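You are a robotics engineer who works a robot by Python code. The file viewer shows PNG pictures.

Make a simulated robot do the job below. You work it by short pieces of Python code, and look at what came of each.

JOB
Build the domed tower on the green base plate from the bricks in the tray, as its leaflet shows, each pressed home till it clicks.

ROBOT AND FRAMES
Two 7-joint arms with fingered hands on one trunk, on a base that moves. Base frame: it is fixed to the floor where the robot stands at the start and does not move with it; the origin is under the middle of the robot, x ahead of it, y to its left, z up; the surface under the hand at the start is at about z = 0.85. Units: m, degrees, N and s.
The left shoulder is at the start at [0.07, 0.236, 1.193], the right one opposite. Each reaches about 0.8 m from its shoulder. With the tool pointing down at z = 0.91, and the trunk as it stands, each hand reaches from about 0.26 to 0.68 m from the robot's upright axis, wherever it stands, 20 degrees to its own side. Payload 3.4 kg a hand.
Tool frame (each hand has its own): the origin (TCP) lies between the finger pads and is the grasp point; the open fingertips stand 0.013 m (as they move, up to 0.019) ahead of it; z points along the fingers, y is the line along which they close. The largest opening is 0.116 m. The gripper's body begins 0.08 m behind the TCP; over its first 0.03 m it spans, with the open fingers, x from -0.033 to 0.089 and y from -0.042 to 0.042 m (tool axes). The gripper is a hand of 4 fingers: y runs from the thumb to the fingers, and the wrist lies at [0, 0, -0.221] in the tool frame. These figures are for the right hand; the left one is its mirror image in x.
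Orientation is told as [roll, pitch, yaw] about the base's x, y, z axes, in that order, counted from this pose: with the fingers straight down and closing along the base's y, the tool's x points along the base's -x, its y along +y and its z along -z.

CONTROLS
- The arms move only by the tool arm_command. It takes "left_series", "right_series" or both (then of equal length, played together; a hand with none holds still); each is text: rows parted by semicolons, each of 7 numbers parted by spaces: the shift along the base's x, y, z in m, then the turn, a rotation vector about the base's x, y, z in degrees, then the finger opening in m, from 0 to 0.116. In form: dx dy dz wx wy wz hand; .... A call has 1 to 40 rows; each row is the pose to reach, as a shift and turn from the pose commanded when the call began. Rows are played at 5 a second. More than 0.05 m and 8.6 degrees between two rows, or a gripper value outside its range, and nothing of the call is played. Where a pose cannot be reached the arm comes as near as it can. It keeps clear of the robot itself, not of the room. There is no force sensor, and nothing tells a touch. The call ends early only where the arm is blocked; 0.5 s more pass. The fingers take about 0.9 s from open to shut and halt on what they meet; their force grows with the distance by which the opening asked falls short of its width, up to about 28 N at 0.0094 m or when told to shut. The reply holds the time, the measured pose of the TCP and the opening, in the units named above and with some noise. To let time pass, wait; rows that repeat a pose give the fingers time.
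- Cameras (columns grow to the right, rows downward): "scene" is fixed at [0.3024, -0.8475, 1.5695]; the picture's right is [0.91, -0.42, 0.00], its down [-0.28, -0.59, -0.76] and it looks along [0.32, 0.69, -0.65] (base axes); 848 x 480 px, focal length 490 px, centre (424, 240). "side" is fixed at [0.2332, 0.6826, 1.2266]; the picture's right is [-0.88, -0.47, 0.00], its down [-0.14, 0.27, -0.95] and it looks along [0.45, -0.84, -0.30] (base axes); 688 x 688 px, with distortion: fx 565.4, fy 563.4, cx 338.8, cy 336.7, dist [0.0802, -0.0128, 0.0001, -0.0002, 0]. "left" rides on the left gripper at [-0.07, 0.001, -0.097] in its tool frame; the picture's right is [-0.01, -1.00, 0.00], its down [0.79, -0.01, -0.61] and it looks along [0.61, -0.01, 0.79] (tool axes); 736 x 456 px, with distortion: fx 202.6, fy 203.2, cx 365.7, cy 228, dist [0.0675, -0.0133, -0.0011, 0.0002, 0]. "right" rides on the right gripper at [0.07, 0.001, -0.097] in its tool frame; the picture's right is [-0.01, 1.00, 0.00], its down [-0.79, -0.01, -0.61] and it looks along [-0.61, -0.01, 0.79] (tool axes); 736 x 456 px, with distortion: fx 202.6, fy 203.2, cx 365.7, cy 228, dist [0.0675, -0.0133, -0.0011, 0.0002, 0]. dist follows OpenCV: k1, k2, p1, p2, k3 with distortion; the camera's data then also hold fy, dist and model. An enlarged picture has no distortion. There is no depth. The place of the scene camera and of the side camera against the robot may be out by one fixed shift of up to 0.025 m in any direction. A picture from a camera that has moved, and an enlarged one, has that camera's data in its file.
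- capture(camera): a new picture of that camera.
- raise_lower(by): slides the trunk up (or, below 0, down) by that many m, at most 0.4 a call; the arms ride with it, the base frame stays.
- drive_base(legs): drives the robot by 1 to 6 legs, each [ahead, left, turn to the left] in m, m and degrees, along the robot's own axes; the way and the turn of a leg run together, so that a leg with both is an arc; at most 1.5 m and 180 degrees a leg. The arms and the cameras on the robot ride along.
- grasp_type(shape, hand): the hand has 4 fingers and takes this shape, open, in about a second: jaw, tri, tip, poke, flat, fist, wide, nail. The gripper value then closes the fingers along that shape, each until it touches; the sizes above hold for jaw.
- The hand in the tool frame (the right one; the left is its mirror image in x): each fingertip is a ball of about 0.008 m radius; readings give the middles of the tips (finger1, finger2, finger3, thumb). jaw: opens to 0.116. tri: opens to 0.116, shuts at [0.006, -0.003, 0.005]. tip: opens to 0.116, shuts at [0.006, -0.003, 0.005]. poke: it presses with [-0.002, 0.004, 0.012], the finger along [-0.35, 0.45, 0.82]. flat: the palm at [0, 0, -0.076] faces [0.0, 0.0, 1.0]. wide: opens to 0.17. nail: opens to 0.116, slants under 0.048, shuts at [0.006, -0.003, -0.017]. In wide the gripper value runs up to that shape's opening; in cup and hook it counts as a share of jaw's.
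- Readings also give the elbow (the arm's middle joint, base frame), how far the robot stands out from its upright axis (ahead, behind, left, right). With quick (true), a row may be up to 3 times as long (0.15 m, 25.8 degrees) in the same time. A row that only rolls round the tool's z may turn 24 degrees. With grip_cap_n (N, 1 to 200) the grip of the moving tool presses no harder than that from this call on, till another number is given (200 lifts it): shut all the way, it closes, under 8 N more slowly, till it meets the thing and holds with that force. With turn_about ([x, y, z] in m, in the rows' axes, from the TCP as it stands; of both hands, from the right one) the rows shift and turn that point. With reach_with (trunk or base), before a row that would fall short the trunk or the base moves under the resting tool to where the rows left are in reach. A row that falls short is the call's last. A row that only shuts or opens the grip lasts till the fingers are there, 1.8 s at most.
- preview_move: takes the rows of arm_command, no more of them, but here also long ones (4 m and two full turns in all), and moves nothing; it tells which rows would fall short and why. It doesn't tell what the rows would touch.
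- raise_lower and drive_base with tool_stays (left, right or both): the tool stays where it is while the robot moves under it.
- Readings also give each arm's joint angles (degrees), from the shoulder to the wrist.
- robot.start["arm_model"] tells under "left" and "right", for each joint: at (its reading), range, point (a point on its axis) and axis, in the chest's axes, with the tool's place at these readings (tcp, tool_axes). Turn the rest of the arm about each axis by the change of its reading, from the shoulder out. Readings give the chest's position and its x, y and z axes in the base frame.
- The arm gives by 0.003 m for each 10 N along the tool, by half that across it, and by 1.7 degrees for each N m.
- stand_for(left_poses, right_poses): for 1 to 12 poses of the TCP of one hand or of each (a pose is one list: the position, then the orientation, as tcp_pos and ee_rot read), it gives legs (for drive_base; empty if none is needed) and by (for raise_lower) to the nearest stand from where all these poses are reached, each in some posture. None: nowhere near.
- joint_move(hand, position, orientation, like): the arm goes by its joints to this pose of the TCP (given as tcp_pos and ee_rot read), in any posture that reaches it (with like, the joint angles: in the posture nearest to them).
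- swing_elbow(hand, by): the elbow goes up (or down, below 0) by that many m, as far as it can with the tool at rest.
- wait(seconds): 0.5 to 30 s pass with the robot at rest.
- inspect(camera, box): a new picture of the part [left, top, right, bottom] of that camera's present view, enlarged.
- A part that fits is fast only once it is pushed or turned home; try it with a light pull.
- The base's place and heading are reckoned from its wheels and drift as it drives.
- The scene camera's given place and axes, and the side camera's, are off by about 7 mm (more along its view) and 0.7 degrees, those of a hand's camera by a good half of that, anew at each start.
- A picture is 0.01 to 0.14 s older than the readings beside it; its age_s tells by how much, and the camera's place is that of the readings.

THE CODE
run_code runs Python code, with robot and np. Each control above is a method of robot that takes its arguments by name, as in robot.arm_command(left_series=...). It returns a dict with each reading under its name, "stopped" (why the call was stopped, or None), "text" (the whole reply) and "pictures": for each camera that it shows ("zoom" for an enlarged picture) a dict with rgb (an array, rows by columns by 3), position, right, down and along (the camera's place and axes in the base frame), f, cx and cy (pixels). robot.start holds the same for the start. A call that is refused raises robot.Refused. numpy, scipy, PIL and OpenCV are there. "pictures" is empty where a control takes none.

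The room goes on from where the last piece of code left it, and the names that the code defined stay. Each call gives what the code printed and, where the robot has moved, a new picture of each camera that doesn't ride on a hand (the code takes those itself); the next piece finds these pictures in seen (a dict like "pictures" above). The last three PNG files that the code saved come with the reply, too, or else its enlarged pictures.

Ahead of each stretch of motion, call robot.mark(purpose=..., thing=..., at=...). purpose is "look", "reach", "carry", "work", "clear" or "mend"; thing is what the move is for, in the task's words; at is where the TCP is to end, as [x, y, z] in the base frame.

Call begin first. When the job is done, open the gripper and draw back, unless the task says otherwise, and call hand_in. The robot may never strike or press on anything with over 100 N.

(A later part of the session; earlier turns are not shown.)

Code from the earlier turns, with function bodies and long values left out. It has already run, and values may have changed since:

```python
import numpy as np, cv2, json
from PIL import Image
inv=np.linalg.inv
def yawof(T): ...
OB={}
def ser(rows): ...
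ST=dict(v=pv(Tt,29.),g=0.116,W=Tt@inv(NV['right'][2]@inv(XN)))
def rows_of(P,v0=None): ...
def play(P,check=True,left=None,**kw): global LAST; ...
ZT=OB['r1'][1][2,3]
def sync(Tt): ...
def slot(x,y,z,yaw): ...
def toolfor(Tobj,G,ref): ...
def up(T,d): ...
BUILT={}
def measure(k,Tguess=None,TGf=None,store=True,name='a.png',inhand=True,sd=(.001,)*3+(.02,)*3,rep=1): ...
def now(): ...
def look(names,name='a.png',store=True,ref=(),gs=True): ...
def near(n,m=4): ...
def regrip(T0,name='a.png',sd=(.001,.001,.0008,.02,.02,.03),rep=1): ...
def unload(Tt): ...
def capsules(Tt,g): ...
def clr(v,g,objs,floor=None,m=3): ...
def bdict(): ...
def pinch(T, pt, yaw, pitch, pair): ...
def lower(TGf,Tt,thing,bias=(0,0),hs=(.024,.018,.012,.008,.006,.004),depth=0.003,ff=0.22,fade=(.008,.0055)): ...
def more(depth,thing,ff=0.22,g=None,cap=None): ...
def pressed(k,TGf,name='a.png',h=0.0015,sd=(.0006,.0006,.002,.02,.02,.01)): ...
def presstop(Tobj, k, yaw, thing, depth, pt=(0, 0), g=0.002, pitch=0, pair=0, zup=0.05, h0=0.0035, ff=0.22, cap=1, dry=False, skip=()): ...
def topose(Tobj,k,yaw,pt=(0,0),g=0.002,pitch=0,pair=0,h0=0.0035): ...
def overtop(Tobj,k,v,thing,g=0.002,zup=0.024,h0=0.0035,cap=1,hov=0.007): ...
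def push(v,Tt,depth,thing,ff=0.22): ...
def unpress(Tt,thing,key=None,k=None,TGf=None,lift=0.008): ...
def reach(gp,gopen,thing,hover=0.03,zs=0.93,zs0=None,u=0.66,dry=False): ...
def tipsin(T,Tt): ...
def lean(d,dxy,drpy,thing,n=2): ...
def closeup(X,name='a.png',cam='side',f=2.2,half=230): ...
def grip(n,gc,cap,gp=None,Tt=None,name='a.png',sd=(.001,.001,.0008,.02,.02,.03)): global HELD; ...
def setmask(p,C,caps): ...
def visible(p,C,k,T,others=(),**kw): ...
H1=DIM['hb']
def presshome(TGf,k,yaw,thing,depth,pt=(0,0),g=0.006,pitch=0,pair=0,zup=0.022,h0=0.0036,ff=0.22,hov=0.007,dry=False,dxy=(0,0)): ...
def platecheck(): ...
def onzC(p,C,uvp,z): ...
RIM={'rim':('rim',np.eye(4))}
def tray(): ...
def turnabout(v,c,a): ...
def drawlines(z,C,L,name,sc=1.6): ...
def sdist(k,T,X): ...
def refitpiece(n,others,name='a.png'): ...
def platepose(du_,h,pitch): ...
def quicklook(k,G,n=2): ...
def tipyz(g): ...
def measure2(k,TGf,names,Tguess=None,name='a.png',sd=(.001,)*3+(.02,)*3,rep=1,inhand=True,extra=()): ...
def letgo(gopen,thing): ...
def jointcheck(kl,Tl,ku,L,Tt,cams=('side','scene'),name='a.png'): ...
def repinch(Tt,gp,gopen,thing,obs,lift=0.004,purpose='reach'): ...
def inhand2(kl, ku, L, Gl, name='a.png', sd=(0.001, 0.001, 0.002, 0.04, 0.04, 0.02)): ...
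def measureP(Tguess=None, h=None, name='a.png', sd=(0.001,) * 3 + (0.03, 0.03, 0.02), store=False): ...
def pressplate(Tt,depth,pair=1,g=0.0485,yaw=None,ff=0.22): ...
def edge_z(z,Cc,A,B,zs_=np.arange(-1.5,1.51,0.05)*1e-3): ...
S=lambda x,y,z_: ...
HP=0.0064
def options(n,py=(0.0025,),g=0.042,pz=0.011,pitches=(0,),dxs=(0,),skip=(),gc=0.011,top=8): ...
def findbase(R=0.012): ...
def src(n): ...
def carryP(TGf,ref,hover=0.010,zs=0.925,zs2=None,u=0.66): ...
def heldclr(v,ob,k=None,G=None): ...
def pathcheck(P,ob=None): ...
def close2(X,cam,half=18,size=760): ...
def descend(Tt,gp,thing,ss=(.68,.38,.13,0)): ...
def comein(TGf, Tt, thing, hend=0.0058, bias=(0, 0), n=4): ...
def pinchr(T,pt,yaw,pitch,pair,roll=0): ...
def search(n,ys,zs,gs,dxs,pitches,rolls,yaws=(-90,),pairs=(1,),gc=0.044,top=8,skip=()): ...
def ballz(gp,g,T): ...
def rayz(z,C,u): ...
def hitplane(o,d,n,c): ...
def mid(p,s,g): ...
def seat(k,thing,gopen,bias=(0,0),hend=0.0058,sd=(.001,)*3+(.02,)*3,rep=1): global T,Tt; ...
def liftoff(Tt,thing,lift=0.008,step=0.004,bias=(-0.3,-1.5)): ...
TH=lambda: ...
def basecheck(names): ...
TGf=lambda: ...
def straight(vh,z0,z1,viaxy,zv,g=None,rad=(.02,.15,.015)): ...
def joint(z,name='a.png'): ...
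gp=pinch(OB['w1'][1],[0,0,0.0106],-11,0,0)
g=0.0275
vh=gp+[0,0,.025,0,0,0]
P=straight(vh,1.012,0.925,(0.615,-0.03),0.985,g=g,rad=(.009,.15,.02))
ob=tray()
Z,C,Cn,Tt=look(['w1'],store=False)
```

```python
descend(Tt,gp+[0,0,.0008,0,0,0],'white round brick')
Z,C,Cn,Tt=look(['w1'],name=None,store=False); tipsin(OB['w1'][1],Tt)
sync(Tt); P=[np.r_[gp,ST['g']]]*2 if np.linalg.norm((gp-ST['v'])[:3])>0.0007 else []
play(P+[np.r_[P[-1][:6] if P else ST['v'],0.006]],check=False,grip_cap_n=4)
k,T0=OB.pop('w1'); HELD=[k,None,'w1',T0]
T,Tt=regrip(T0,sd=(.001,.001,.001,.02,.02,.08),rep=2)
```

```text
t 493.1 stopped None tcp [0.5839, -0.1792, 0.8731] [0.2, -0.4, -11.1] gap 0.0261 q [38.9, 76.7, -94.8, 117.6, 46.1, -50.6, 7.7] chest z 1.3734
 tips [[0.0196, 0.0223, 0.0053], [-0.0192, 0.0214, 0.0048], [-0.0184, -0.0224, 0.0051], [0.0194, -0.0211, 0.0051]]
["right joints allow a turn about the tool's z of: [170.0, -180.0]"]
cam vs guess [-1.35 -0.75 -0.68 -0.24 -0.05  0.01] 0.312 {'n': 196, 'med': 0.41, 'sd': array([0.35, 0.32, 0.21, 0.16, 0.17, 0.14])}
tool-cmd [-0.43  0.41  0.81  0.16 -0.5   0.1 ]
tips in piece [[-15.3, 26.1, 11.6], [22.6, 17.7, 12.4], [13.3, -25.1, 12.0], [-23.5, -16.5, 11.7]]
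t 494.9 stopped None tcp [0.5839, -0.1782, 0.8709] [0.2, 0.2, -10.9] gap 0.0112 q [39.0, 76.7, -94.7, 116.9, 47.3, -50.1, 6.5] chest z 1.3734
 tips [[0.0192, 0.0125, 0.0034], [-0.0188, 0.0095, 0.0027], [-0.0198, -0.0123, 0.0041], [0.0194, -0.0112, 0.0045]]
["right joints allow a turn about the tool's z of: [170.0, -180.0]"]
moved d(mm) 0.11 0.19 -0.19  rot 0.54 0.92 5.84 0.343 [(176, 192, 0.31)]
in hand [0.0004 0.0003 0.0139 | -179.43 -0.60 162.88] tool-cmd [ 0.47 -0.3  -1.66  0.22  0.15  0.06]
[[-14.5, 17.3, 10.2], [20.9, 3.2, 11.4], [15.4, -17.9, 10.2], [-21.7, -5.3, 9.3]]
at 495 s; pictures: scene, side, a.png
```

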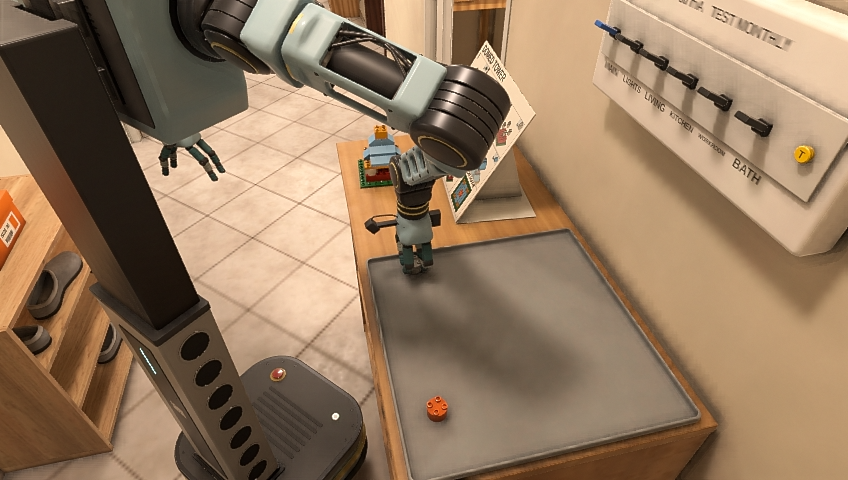

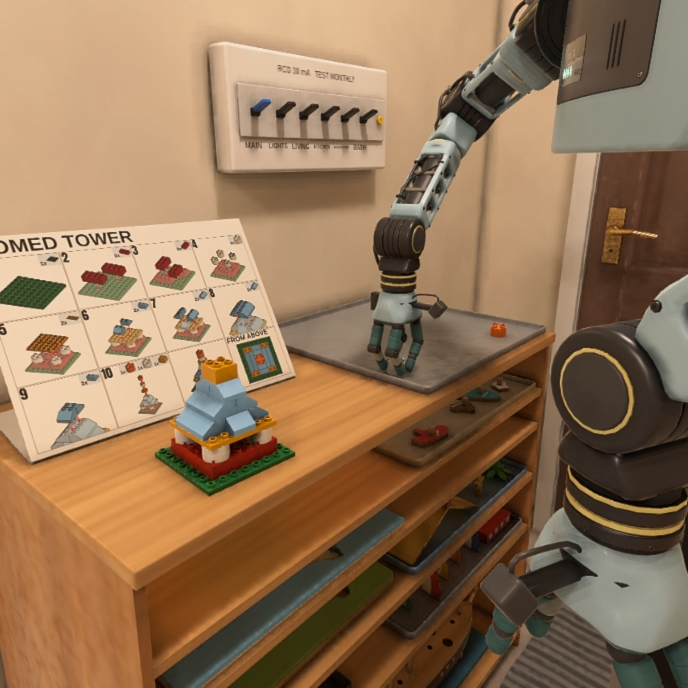

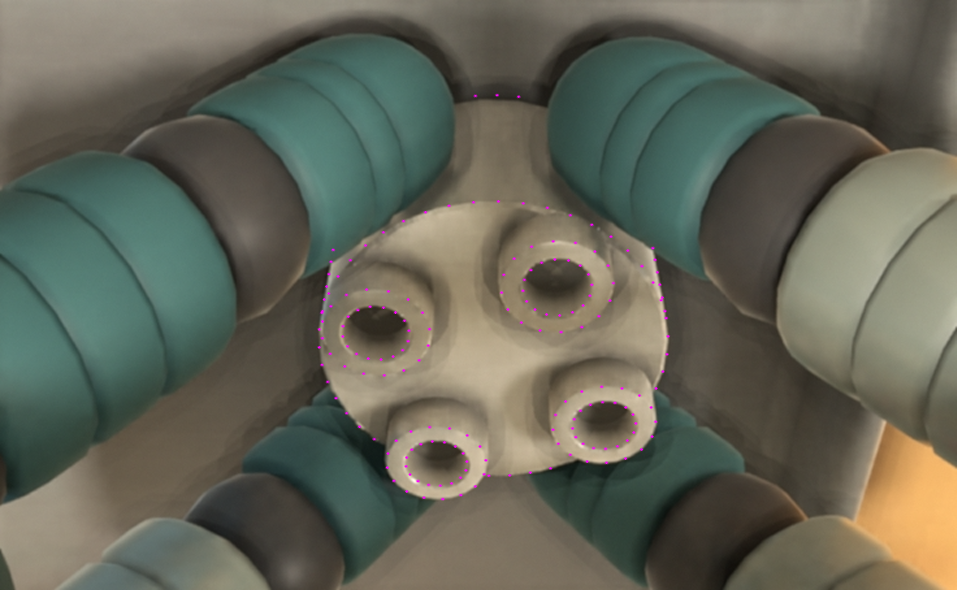

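```python
TGf=lambda:slot(0,0,6*H1+HP,0)
vh=toolfor(up(TGf(),0.012),HELD[1],-34); print(vh,clr(toolfor(up(TGf(),0.003),HELD[1],-34),0.011,bdict()))
P=straight(vh,0.925,1.028,(0.615,-0.03),0.995); ob=tray(); ob.update(bdict())
print(len(P),min(heldclr(p[:6],ob) for p in P[1:]),min(clr(p[:6],p[6],ob,m=1)[0] for p in P[1:]))
robot.mark(purpose='carry',thing='white round brick',at=list(vh[:3])); play(P)
platecheck()
T,Tt=measure('r22',TGf=TGf,sd=(.001,.001,.001,.02,.02,.06),rep=2)
```

```text
[  0.6603   0.189    1.0042  -0.3645  -0.7371 -33.9036] [(2.4, 'Y'), (18.4, 'S3'), (19.1, 'S4')]
14 (7.7, 'Y') (8.1, 'Y')
t 499.0 stopped None tcp [0.6671, 0.1868, 1.0042] [-0.1, -0.6, -33.7] gap 0.0111 q [65.3, 13.5, -80.1, 70.3, 65.6, -85.6, 28.3] chest z 1.3718
 tips [[0.0189, 0.0102, 0.0037], [-0.0192, 0.0092, 0.0026], [-0.0198, -0.0123, 0.0041], [0.0194, -0.0112, 0.0045]]
["right joints allow a turn about the tool's z of: [150.0, -200.0]"]
plate d(mm) 0.01 -0.01 -0.03  rot -0.00 0.00 -0.00 [(774, 781, 0.14)]
plate d(mm) -0.05 0.02 0.00  rot 0.00 0.00 -0.00 [(497, 501, 0.14)]
cam vs guess [ 0.34 -0.03 -0.08 -0.    0.15  0.02] 0.394 {'n': 2046, 'med': 0.47, 'sd': array([0.09, 0.09, 0.1 , 0.03, 0.03, 0.02])}
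OFFSET  : d(mm) 0.68 0.45 11.14  rot 0.82 -2.15 1.32 0.351 [(183, 188, 0.32), (138, 141, 0.6)]
tool-cmd [ 0.1   0.27 -0.75  0.38  0.1   0.3 ]
in hand [-0.0003 0.0006 0.0141 | -179.02 1.55 161.88]
at 499 s; pictures: scene, side, a.png
```

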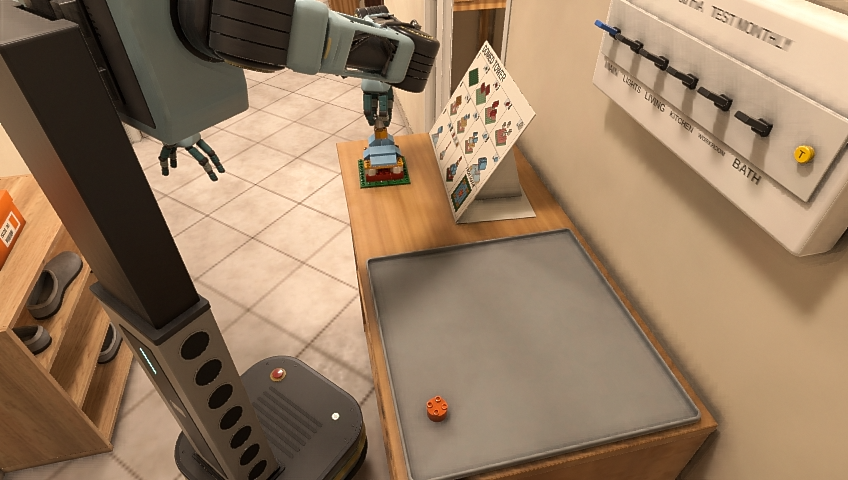

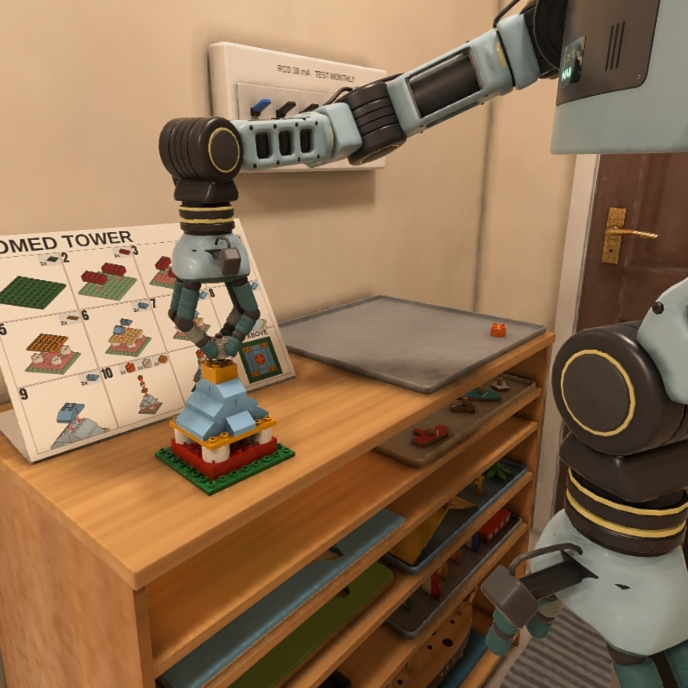

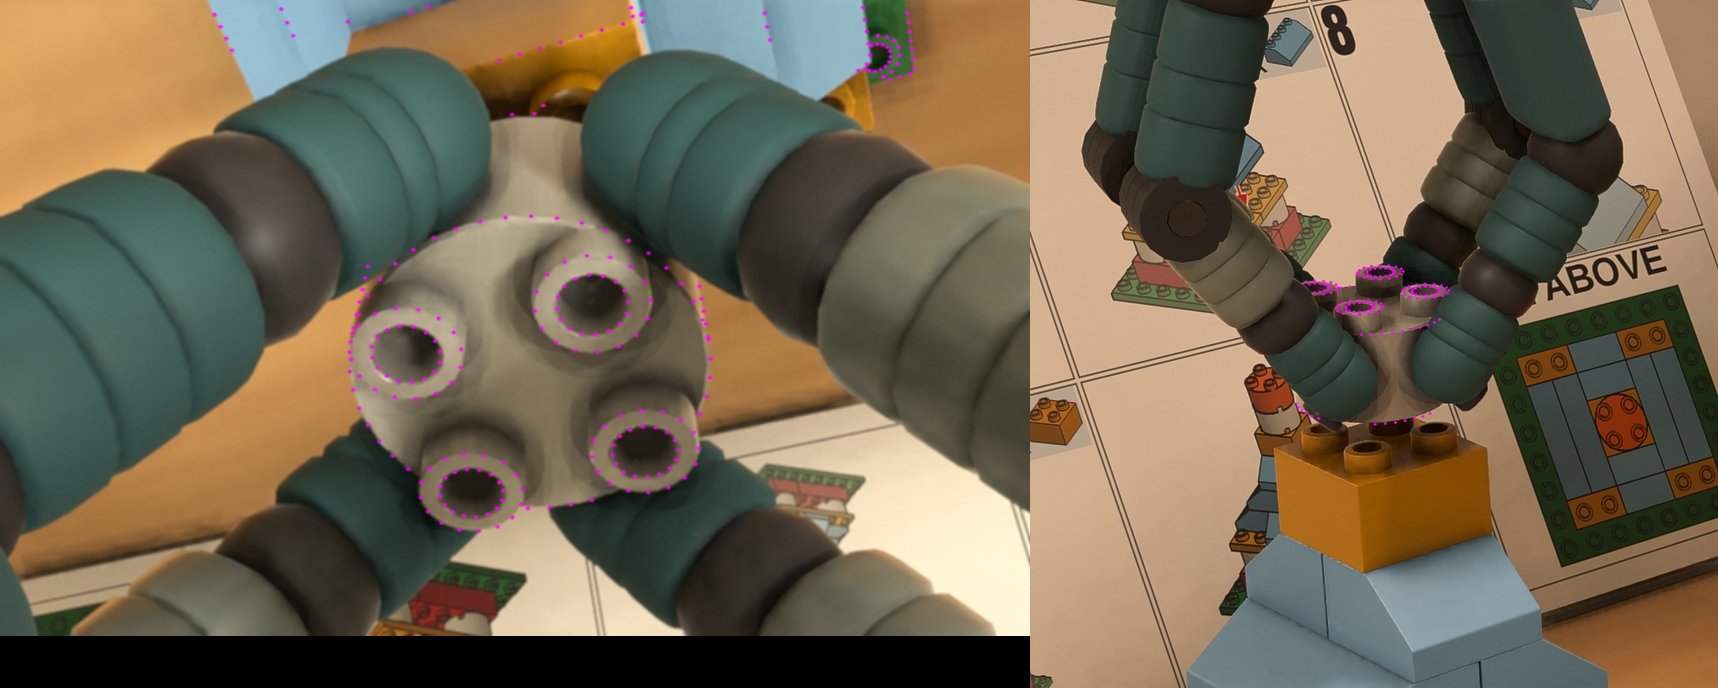

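```python
comein(TGf,Tt,'white round brick',hend=0.0062)
T,Tt=measure('r22',TGf=TGf,name=None,sd=(.001,.001,.001,.02,.02,.04))
e=inv(TGf())@T; assert np.abs(e[:2,3]).max()<0.0016
lower(TGf,Tt,'white round brick',hs=(.0057,.005,.004),depth=0.0013)
platecheck(); T,Tt=measure('r22',TGf=TGf,sd=(.001,.001,.001,.02,.02,.04)); tipsin(T,Tt)
```

```text
t 500.3 stopped None tcp [0.6669, 0.1863, 0.9994] [-2.0, 1.0, -35.1] gap 0.0111 q [64.8, 12.3, -79.2, 66.9, 67.3, -86.0, 27.1] chest z 1.3718
 tips [[0.0189, 0.0102, 0.0037], [-0.0192, 0.0092, 0.0026], [-0.0198, -0.0123, 0.0041], [0.0194, -0.0112, 0.0045]]
["right joints allow a turn about the tool's z of: [150.0, -200.0]"]
plate d(mm) -0.05 0.02 0.00  rot 0.00 0.00 -0.00 [(495, 501, 0.13)]
cam vs guess [-0.76  1.11  0.86 -0.    0.05  0.02] 0.355 {'n': 1883, 'med': 0.53, 'sd': array([0.1 , 0.09, 0.11, 0.03, 0.03, 0.02])}
OFFSET  : d(mm) 0.63 -0.44 6.48  rot -0.42 -0.11 -0.11 0.358 [(182, 188, 0.32), (136, 140, 0.56)]
tool-cmd [ 0.39 -0.44  0.4  -0.45 -0.09 -0.11]
in hand [-0.0004 0.0006 0.0142 | -178.98 1.72 161.89]
t 501.3 stopped None tcp [0.6666, 0.1874, 0.9971] [-1.5, 1.1, -35.1] gap 0.0111 q [64.5, 12.5, -79.3, 67.2, 66.9, -85.3, 27.2] chest z 1.3718
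 tips [[0.0189, 0.0102, 0.0037], [-0.0192, 0.0092, 0.0026], [-0.0189, -0.0112, 0.0037], [0.0194, -0.0112, 0.0045]]
["right joints allow a turn about the tool's z of: [150.0, -200.0]"]
plate d(mm) 0.15 -0.03 -0.04  rot 0.00 0.00 -0.01 [(775, 781, 0.14)]
plate d(mm) -0.06 0.04 0.00  rot 0.00 0.00 -0.00 [(495, 501, 0.15)]
cam vs guess [ 0.11  0.14 -0.07 -0.03  0.01  0.08] 0.391 {'n': 1936, 'med': 0.51, 'sd': array([0.09, 0.09, 0.11, 0.03, 0.03, 0.02])}
OFFSET  : d(mm) -0.16 0.02 3.62  rot 0.31 -0.13 0.04 0.357 [(178, 188, 0.32), (138, 142, 0.59)]
tool-cmd [-0.27 -0.27  0.8   0.06 -0.25 -0.05]
in hand [-0.0003 0.0007 0.0140 | -178.65 1.60 161.81]
tips in piece [[-15.0, 15.2, 10.4], [20.9, 2.4, 10.8], [14.3, -16.9, 10.4], [-22.1, -4.9, 10.3]]
at 501 s; pictures: scene, side, a.png
```

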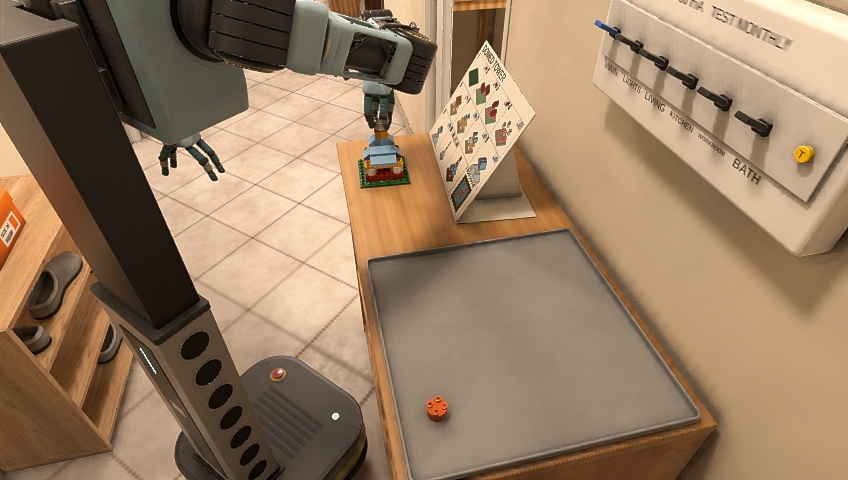

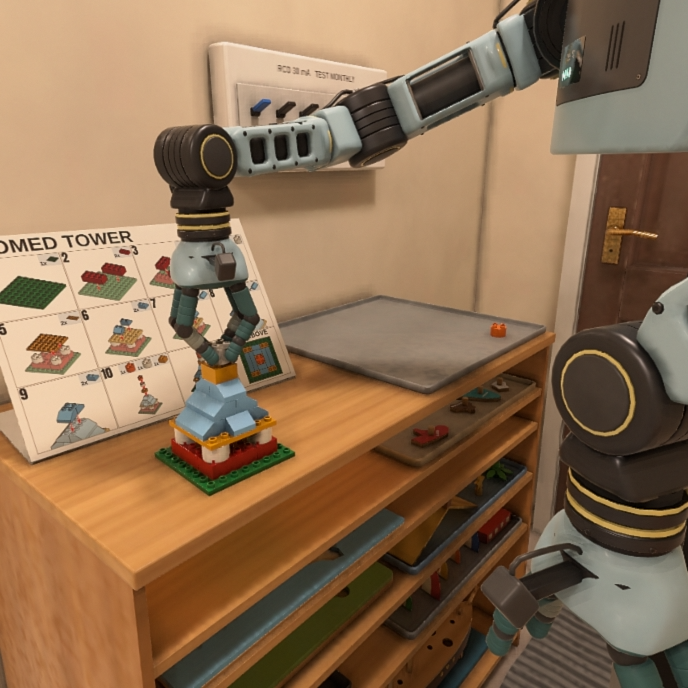

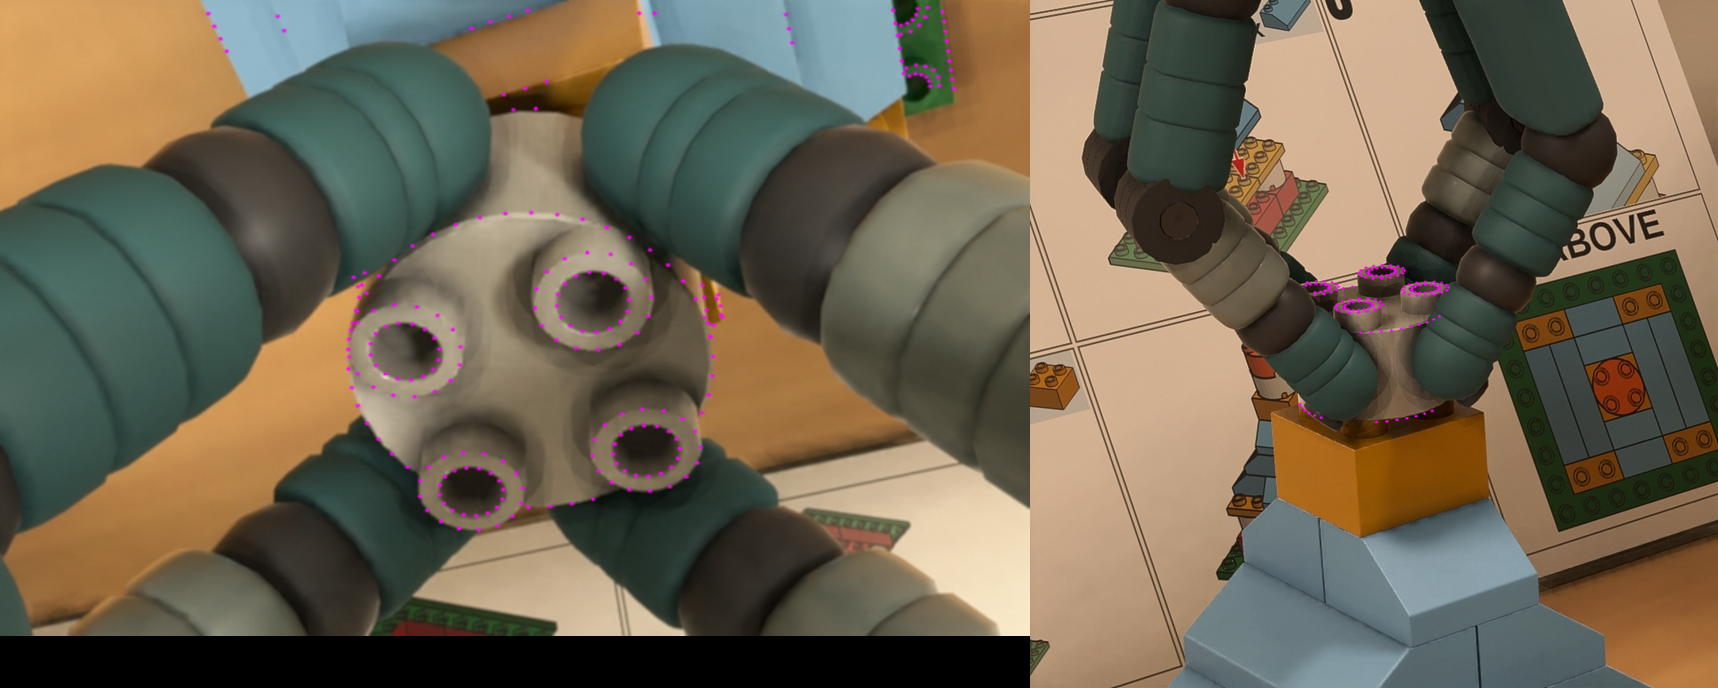

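```python
letgo(0.024,'white round brick'); platecheck()
T,Tt=measure('r22',Tguess=up(TGf(),0.0036),TGf=TGf,store=False,inhand=False,sd=(.001,.001,.001,.02,.02,.08),rep=2); sync(Tt); tipsin(T,Tt)
presshome(TGf,'r22',yawof(TGf()),'white round brick',0.0205,pt=(0,0),g=0.005,pitch=-1,pair=1,zup=0.025,h0=0.0035,dxy=(-0.3,-0.8),cap=10,dry=True)
```

```text
t 502.2 stopped None tcp [0.666, 0.1875, 0.9951] [-1.5, 1.0, -35.1] gap 0.0247 q [64.4, 12.5, -79.4, 67.1, 66.8, -85.3, 27.2] chest z 1.3718
 tips [[0.0191, 0.0202, 0.0051], [-0.0194, 0.0183, 0.0045], [-0.0183, -0.0199, 0.0045], [0.0194, -0.0203, 0.0053]]
["right joints allow a turn about the tool's z of: [150.0, -200.0]"]
plate d(mm) 0.03 -0.03 -0.07  rot -0.00 0.00 -0.00 [(774, 781, 0.13)]
plate d(mm) -0.09 0.05 0.00  rot 0.00 0.00 -0.01 [(495, 501, 0.14)]
cam vs guess [-0.32 -1.1   0.6  -0.13  0.14 -0.05] 0.383 {'n': 2117, 'med': 0.5, 'sd': array([0.07, 0.08, 0.1 , 0.03, 0.03, 0.02])}
OFFSET  : d(mm) -0.36 0.05 3.44  rot 0.16 -0.12 -0.11 0.354 [(217, 221, 0.43), (179, 189, 0.7)]
tool-cmd [-0.2  -0.67 -0.6   0.03 -0.3  -0.04]
tips in piece [[-11.8, 24.3, 7.5], [24.2, 10.6, 7.5], [11.4, -25.4, 8.6], [-24.6, -14.1, 8.5]]
way (4.0, 'it') others when home [(16.5, 'Y'), (35.6, 'S3')]
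every row is in reach
right fingertips at the last pose, as now bent (base frame): [[0.676, 0.208, 0.994], [0.712, 0.195, 0.996], [0.701, 0.159, 0.995], [0.664, 0.17, 0.994]]
at 502 s; pictures: scene, side, a.png
```

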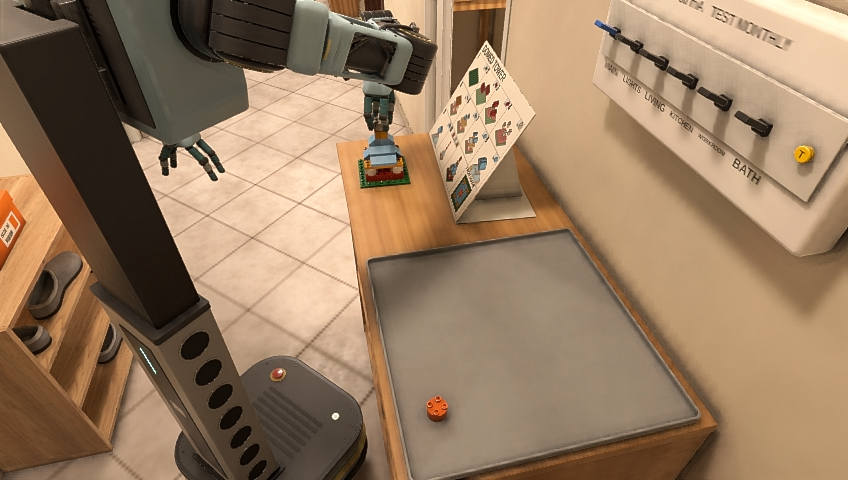

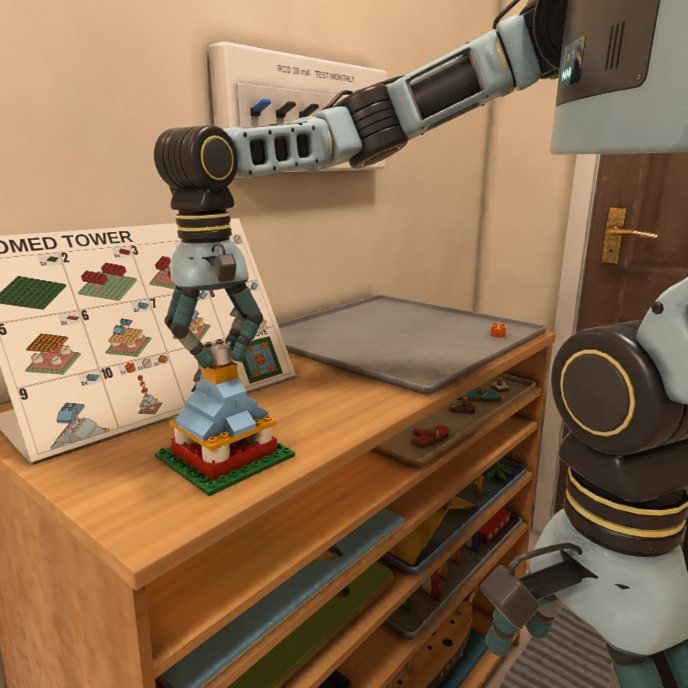

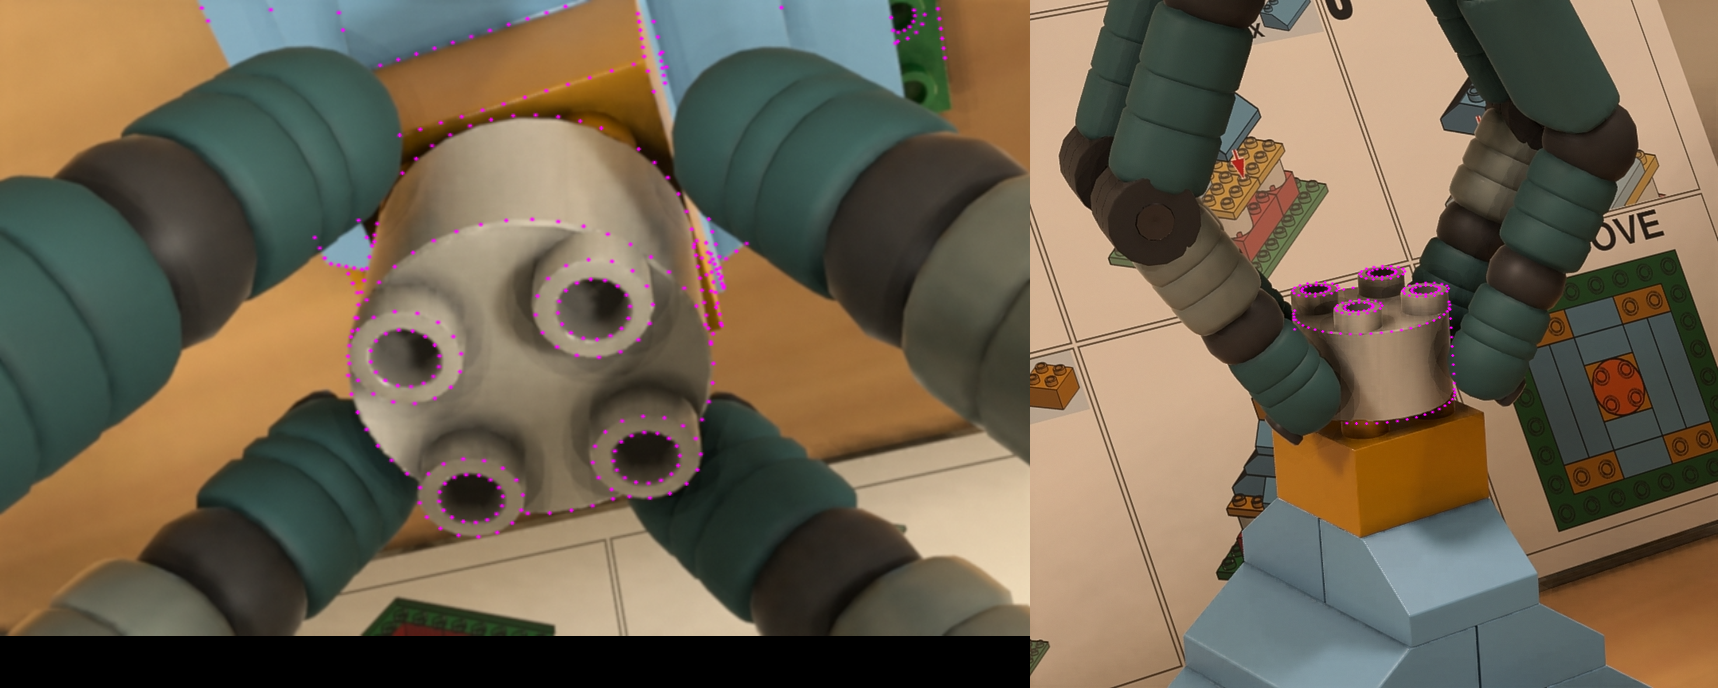

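```python
presshome(TGf,'r22',yawof(TGf()),'white round brick',0.0205,pt=(0,0),g=0.005,pitch=-1,pair=1,zup=0.028,h0=0.0035,dxy=(-0.3,-0.8),cap=10)
platecheck()
T,Tt=pressed('r22',TGf,h=0.0003,name='b.png',sd=(.0003,.0003,.0015,.01,.01,.02))
joint(6*H1+HP)
```

```text
way (4.0, 'it') others when home [(16.5, 'Y'), (35.6, 'S3')]
t 506.2 stopped None tcp [0.6868, 0.1856, 1.0087] [0.3, 0.0, -16.8] gap 0.0073 q [67.0, 13.5, -80.6, 65.9, 68.1, -83.9, 7.3] chest z 1.373
 tips [[0.0187, 0.0053, 0.0023], [-0.0188, 0.0059, 0.0033], [-0.019, -0.0049, 0.0031], [0.0181, -0.0065, 0.0006]]
["right joints allow a turn about the tool's z of: [170.0, -180.0]"]
plate d(mm) 0.89 -2.57 -0.03  rot 0.00 -0.00 -0.75 [(775, 783, 0.13)]
plate d(mm) -0.03 -0.00 0.00  rot 0.00 0.00 -0.01 [(496, 501, 0.14)]
cam vs guess [-0.17 -0.91  0.49 -0.05  0.14  0.03] 0.457 {'n': 1706, 'med': 0.56, 'sd': array([0.07, 0.07, 0.09, 0.02, 0.02, 0.02])}
OFFSET  : d(mm) -0.33 -0.01 -0.24  rot 0.06 0.73 0.07 0.378 [(95, 101, 0.36), (106, 110, 0.65)]
tool-cmd [-2.25  2.17  8.88  0.28  0.93  0.11]
in hand [0.0188 -0.0062 0.0293 | 179.77 -0.80 -179.21]
[[-0.5, 11.4, 27.0], [37.0, 12.5, 26.6], [37.4, 1.7, 26.7], [0.3, -0.4, 28.7]]
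at 506 s; pictures: scene, side, b.png, a.png
```

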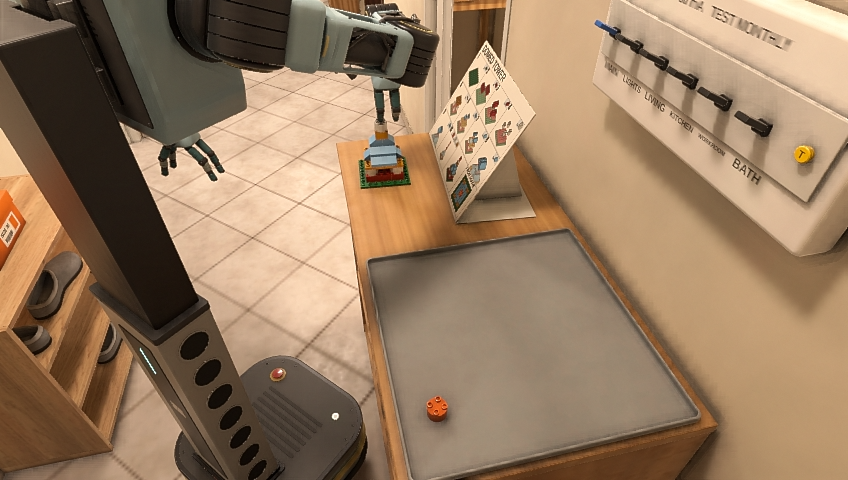

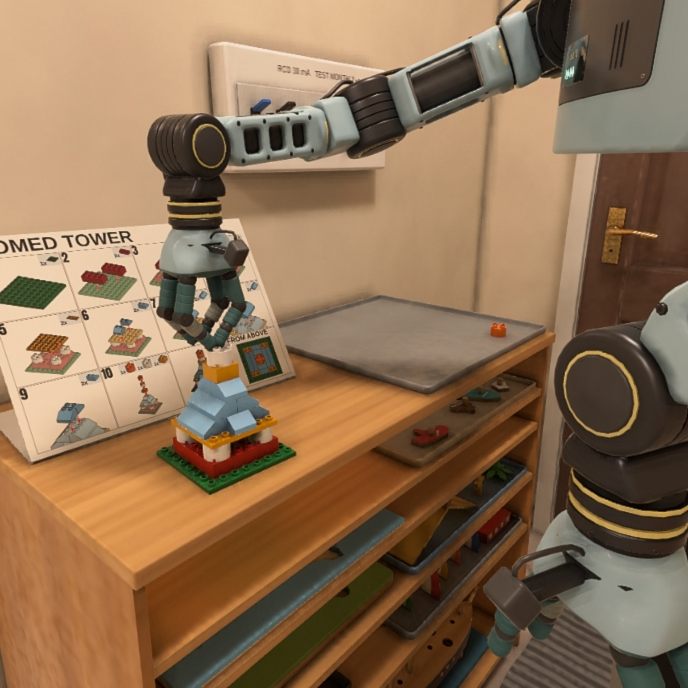

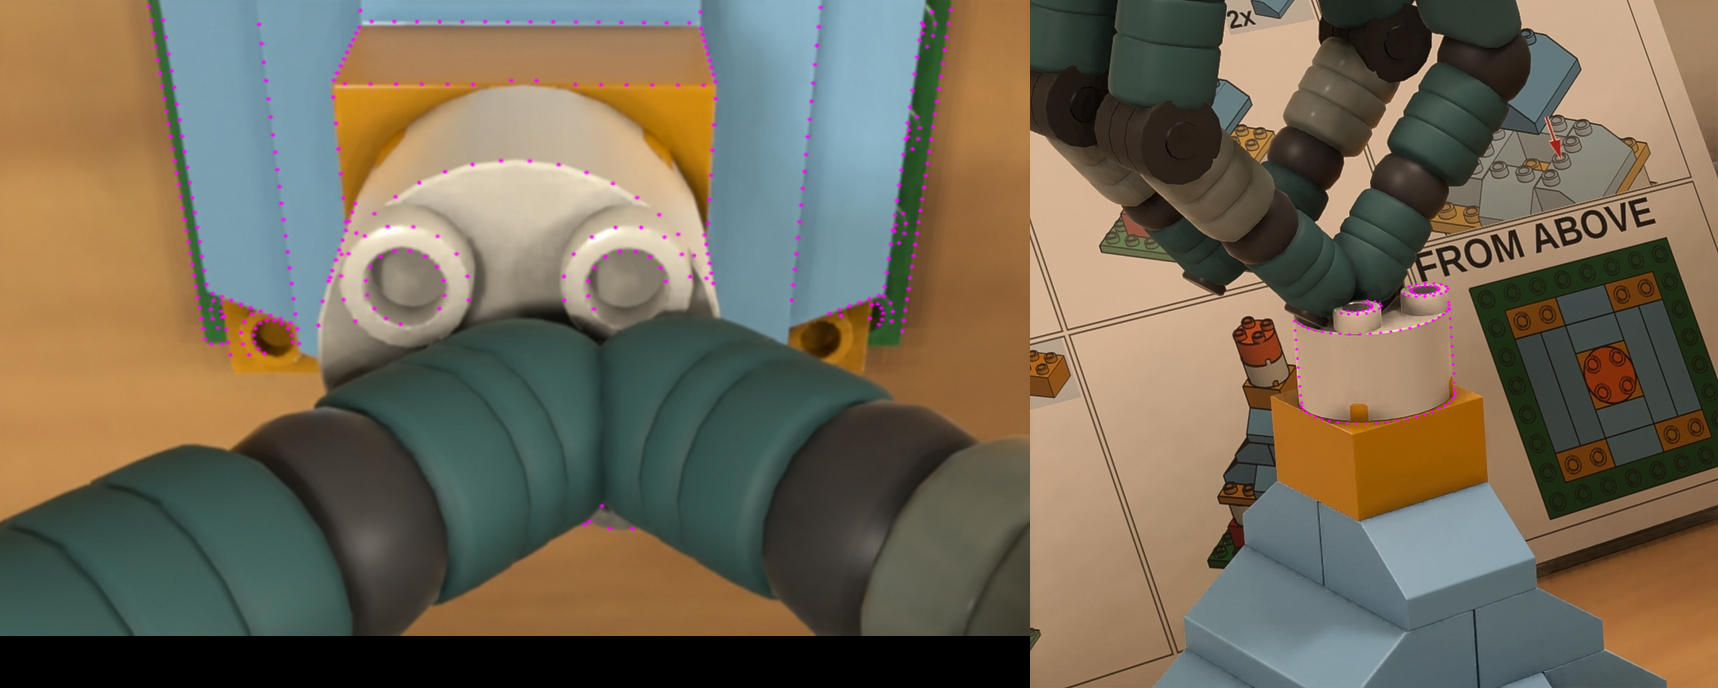

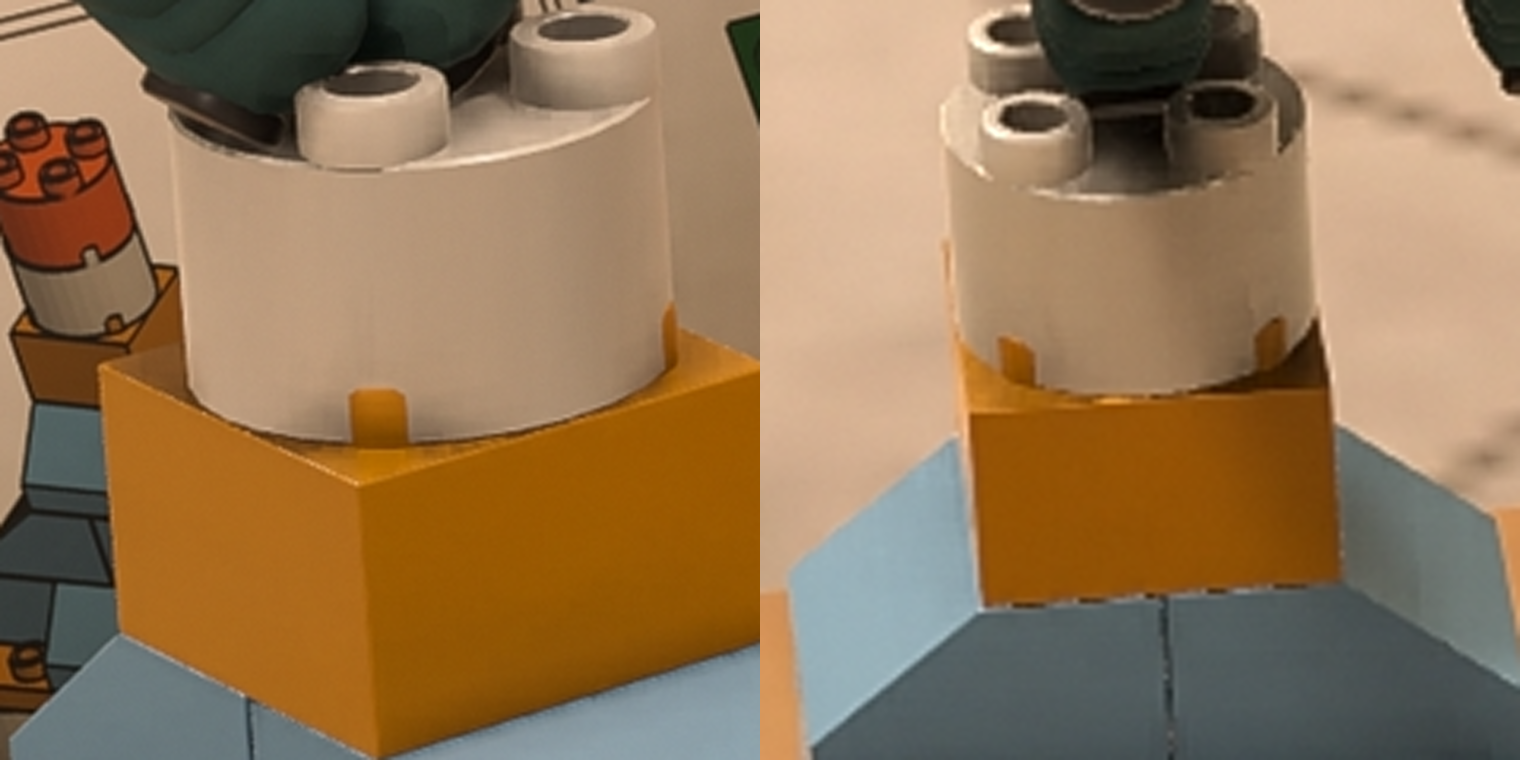

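```python
BUILT['W5']=('r22',inv(OB['base'][1])@TGf())
liftoff(Tt,'white round brick',lift=0.010,bias=(1.5,-0.5))
basecheck(['Y','W5']); sync(now())
gp=pinch(OB['or'][1],[0,0,0.0106],5,0,0); g=0.028; print(clr(gp,g,tray(),floor=ZT))
vh=gp+[0,0,.025,0,0,0]
P=straight(vh,1.028,0.922,(0.61,-0.17),0.985,g=g,rad=(.009,.2,.02)); ob=tray(); ob.update(bdict())
print(len(P),min(clr(p[:6],p[6],ob,m=1)[0] for p in P))
print(robot.preview_move(right_series=ser(rows_of(np.r_[P,[np.r_[gp,g]]])))['text'])
```

```text
t 507.9 stopped None tcp [0.688, 0.1835, 1.0193] [0.0, -0.7, -17.0] gap 0.0058 q [67.8, 14.1, -80.2, 68.1, 67.8, -85.7, 8.8] chest z 1.3727
 tips [[0.0184, 0.0094, 0.0033], [-0.0187, 0.01, 0.0039], [-0.0195, -0.0105, 0.0039], [0.0191, -0.01, 0.0044]]
["right joints allow a turn about the tool's z of: [170.0, -180.0]"]
found d(mm) 0.98 -0.58 0.00  rot 0.00 0.00 -0.08 0.3 [0.22, 0.23, 0.23, 0.23, 0.25, 0.3]
plate d(mm) 0.05 -0.12 -0.04  rot 0.00 0.00 -0.00 [(775, 780, 0.14)]
Y height error mm -0.09 0.53 [(125, 126, 0.68)]
W5 height error mm -0.09 0.29 [(160, 165, 0.59)]
net d(mm) 1.03 -0.69 0.00  rot 0.00 0.00 -0.08 [0.6614 0.1855 0.8506 | 0.00 0.00 -17.63]
[(1.4, 'floor'), (5.1, 'or'), (25.5, 'rim')]
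21 (8.5, 'W5')
every row is in reach
right fingertips at the last pose, as now bent (base frame): [[0.461, -0.479, 0.867], [0.499, -0.476, 0.867], [0.5, -0.496, 0.867], [0.463, -0.499, 0.867]]
at 508 s; pictures: scene, side, 2477_zoom.png, 2478_zoom.png, 2479_zoom.png
```

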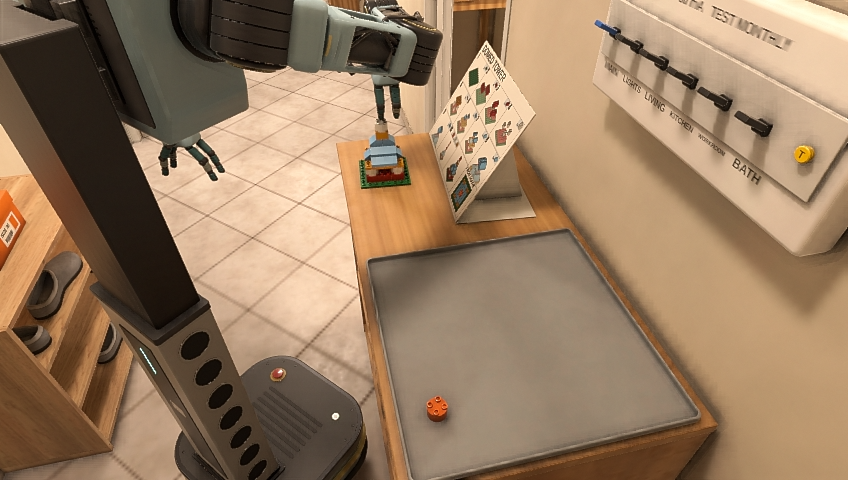

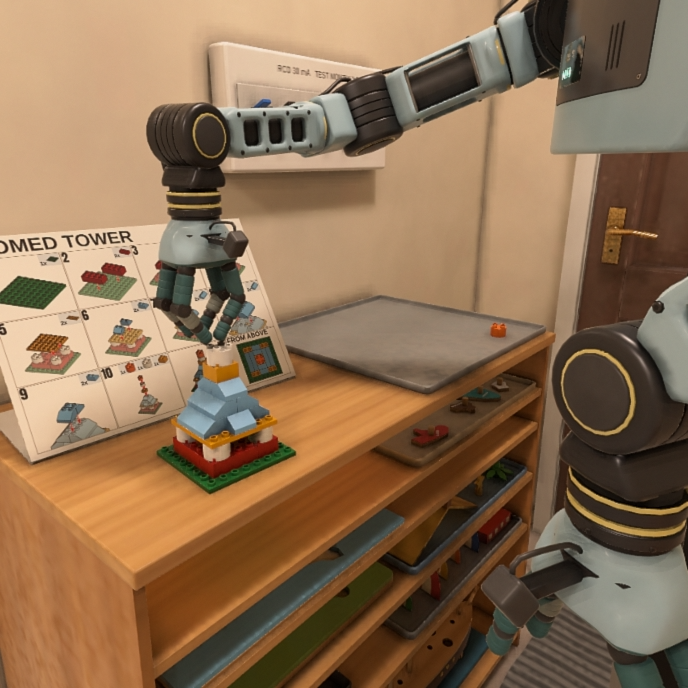

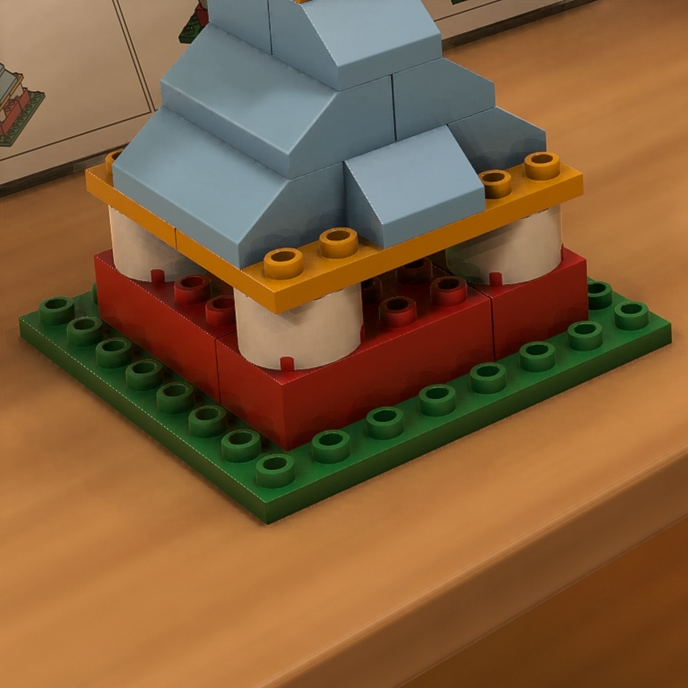

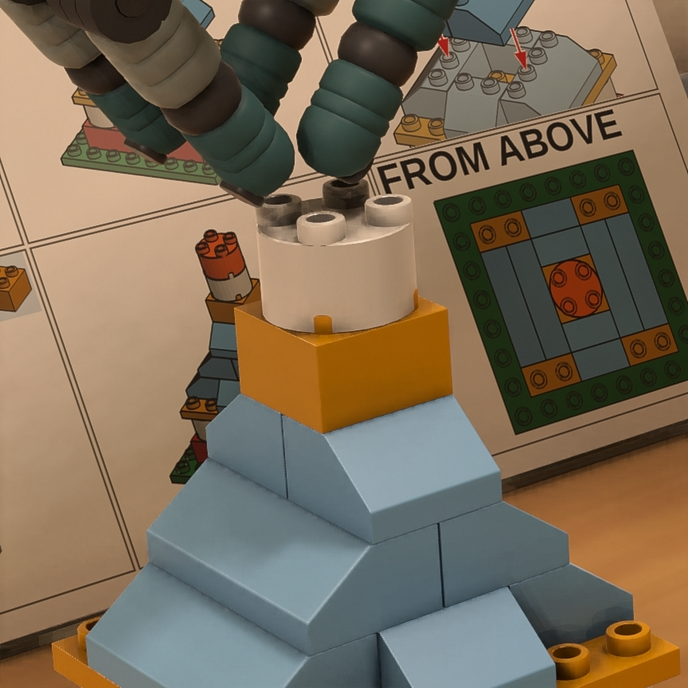

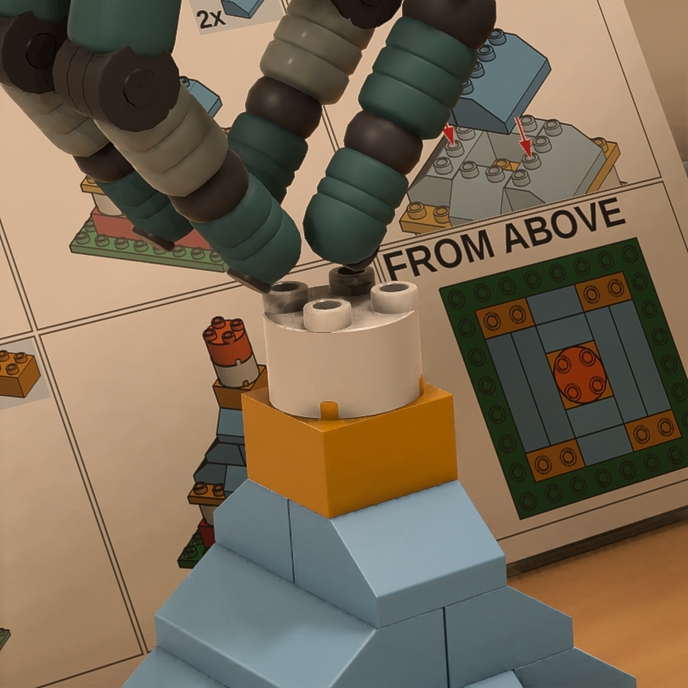

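```python
robot.mark(purpose='reach',thing='orange round brick',at=list(gp[:3])); play(P)
Z,C,Cn,Tt=look(['or'],store=False); tipsin(OB['or'][1],Tt)
```

```text
t 513.4 stopped None tcp [0.4817, -0.4883, 0.8972] [0.1, 0.3, 4.9] gap 0.0268 q [2.2, 105.1, -99.3, 104.0, 78.5, 6.8, -56.9] chest z 1.3753
 tips [[0.0197, 0.0213, 0.0056], [-0.0193, 0.0219, 0.0047], [-0.0193, -0.0219, 0.0056], [0.0198, -0.0228, 0.0054]]
["right joints allow a turn about the tool's z of: [230.0, -260.0]"]
cam vs guess [-0.17  0.75  0.46  0.06 -0.02 -0.04] 0.395 {'n': 201, 'med': 0.54, 'sd': array([0.39, 0.4 , 0.25, 0.17, 0.17, 0.14])}
tool-cmd [ 0.43 -0.84  0.41  0.04  0.27  0.02]
tips in piece [[-17.1, 22.4, 35.3], [21.7, 18.9, 36.0], [17.1, -24.7, 35.1], [-21.8, -21.5, 35.5]]
at 513 s; pictures: scene, side, a.png
```

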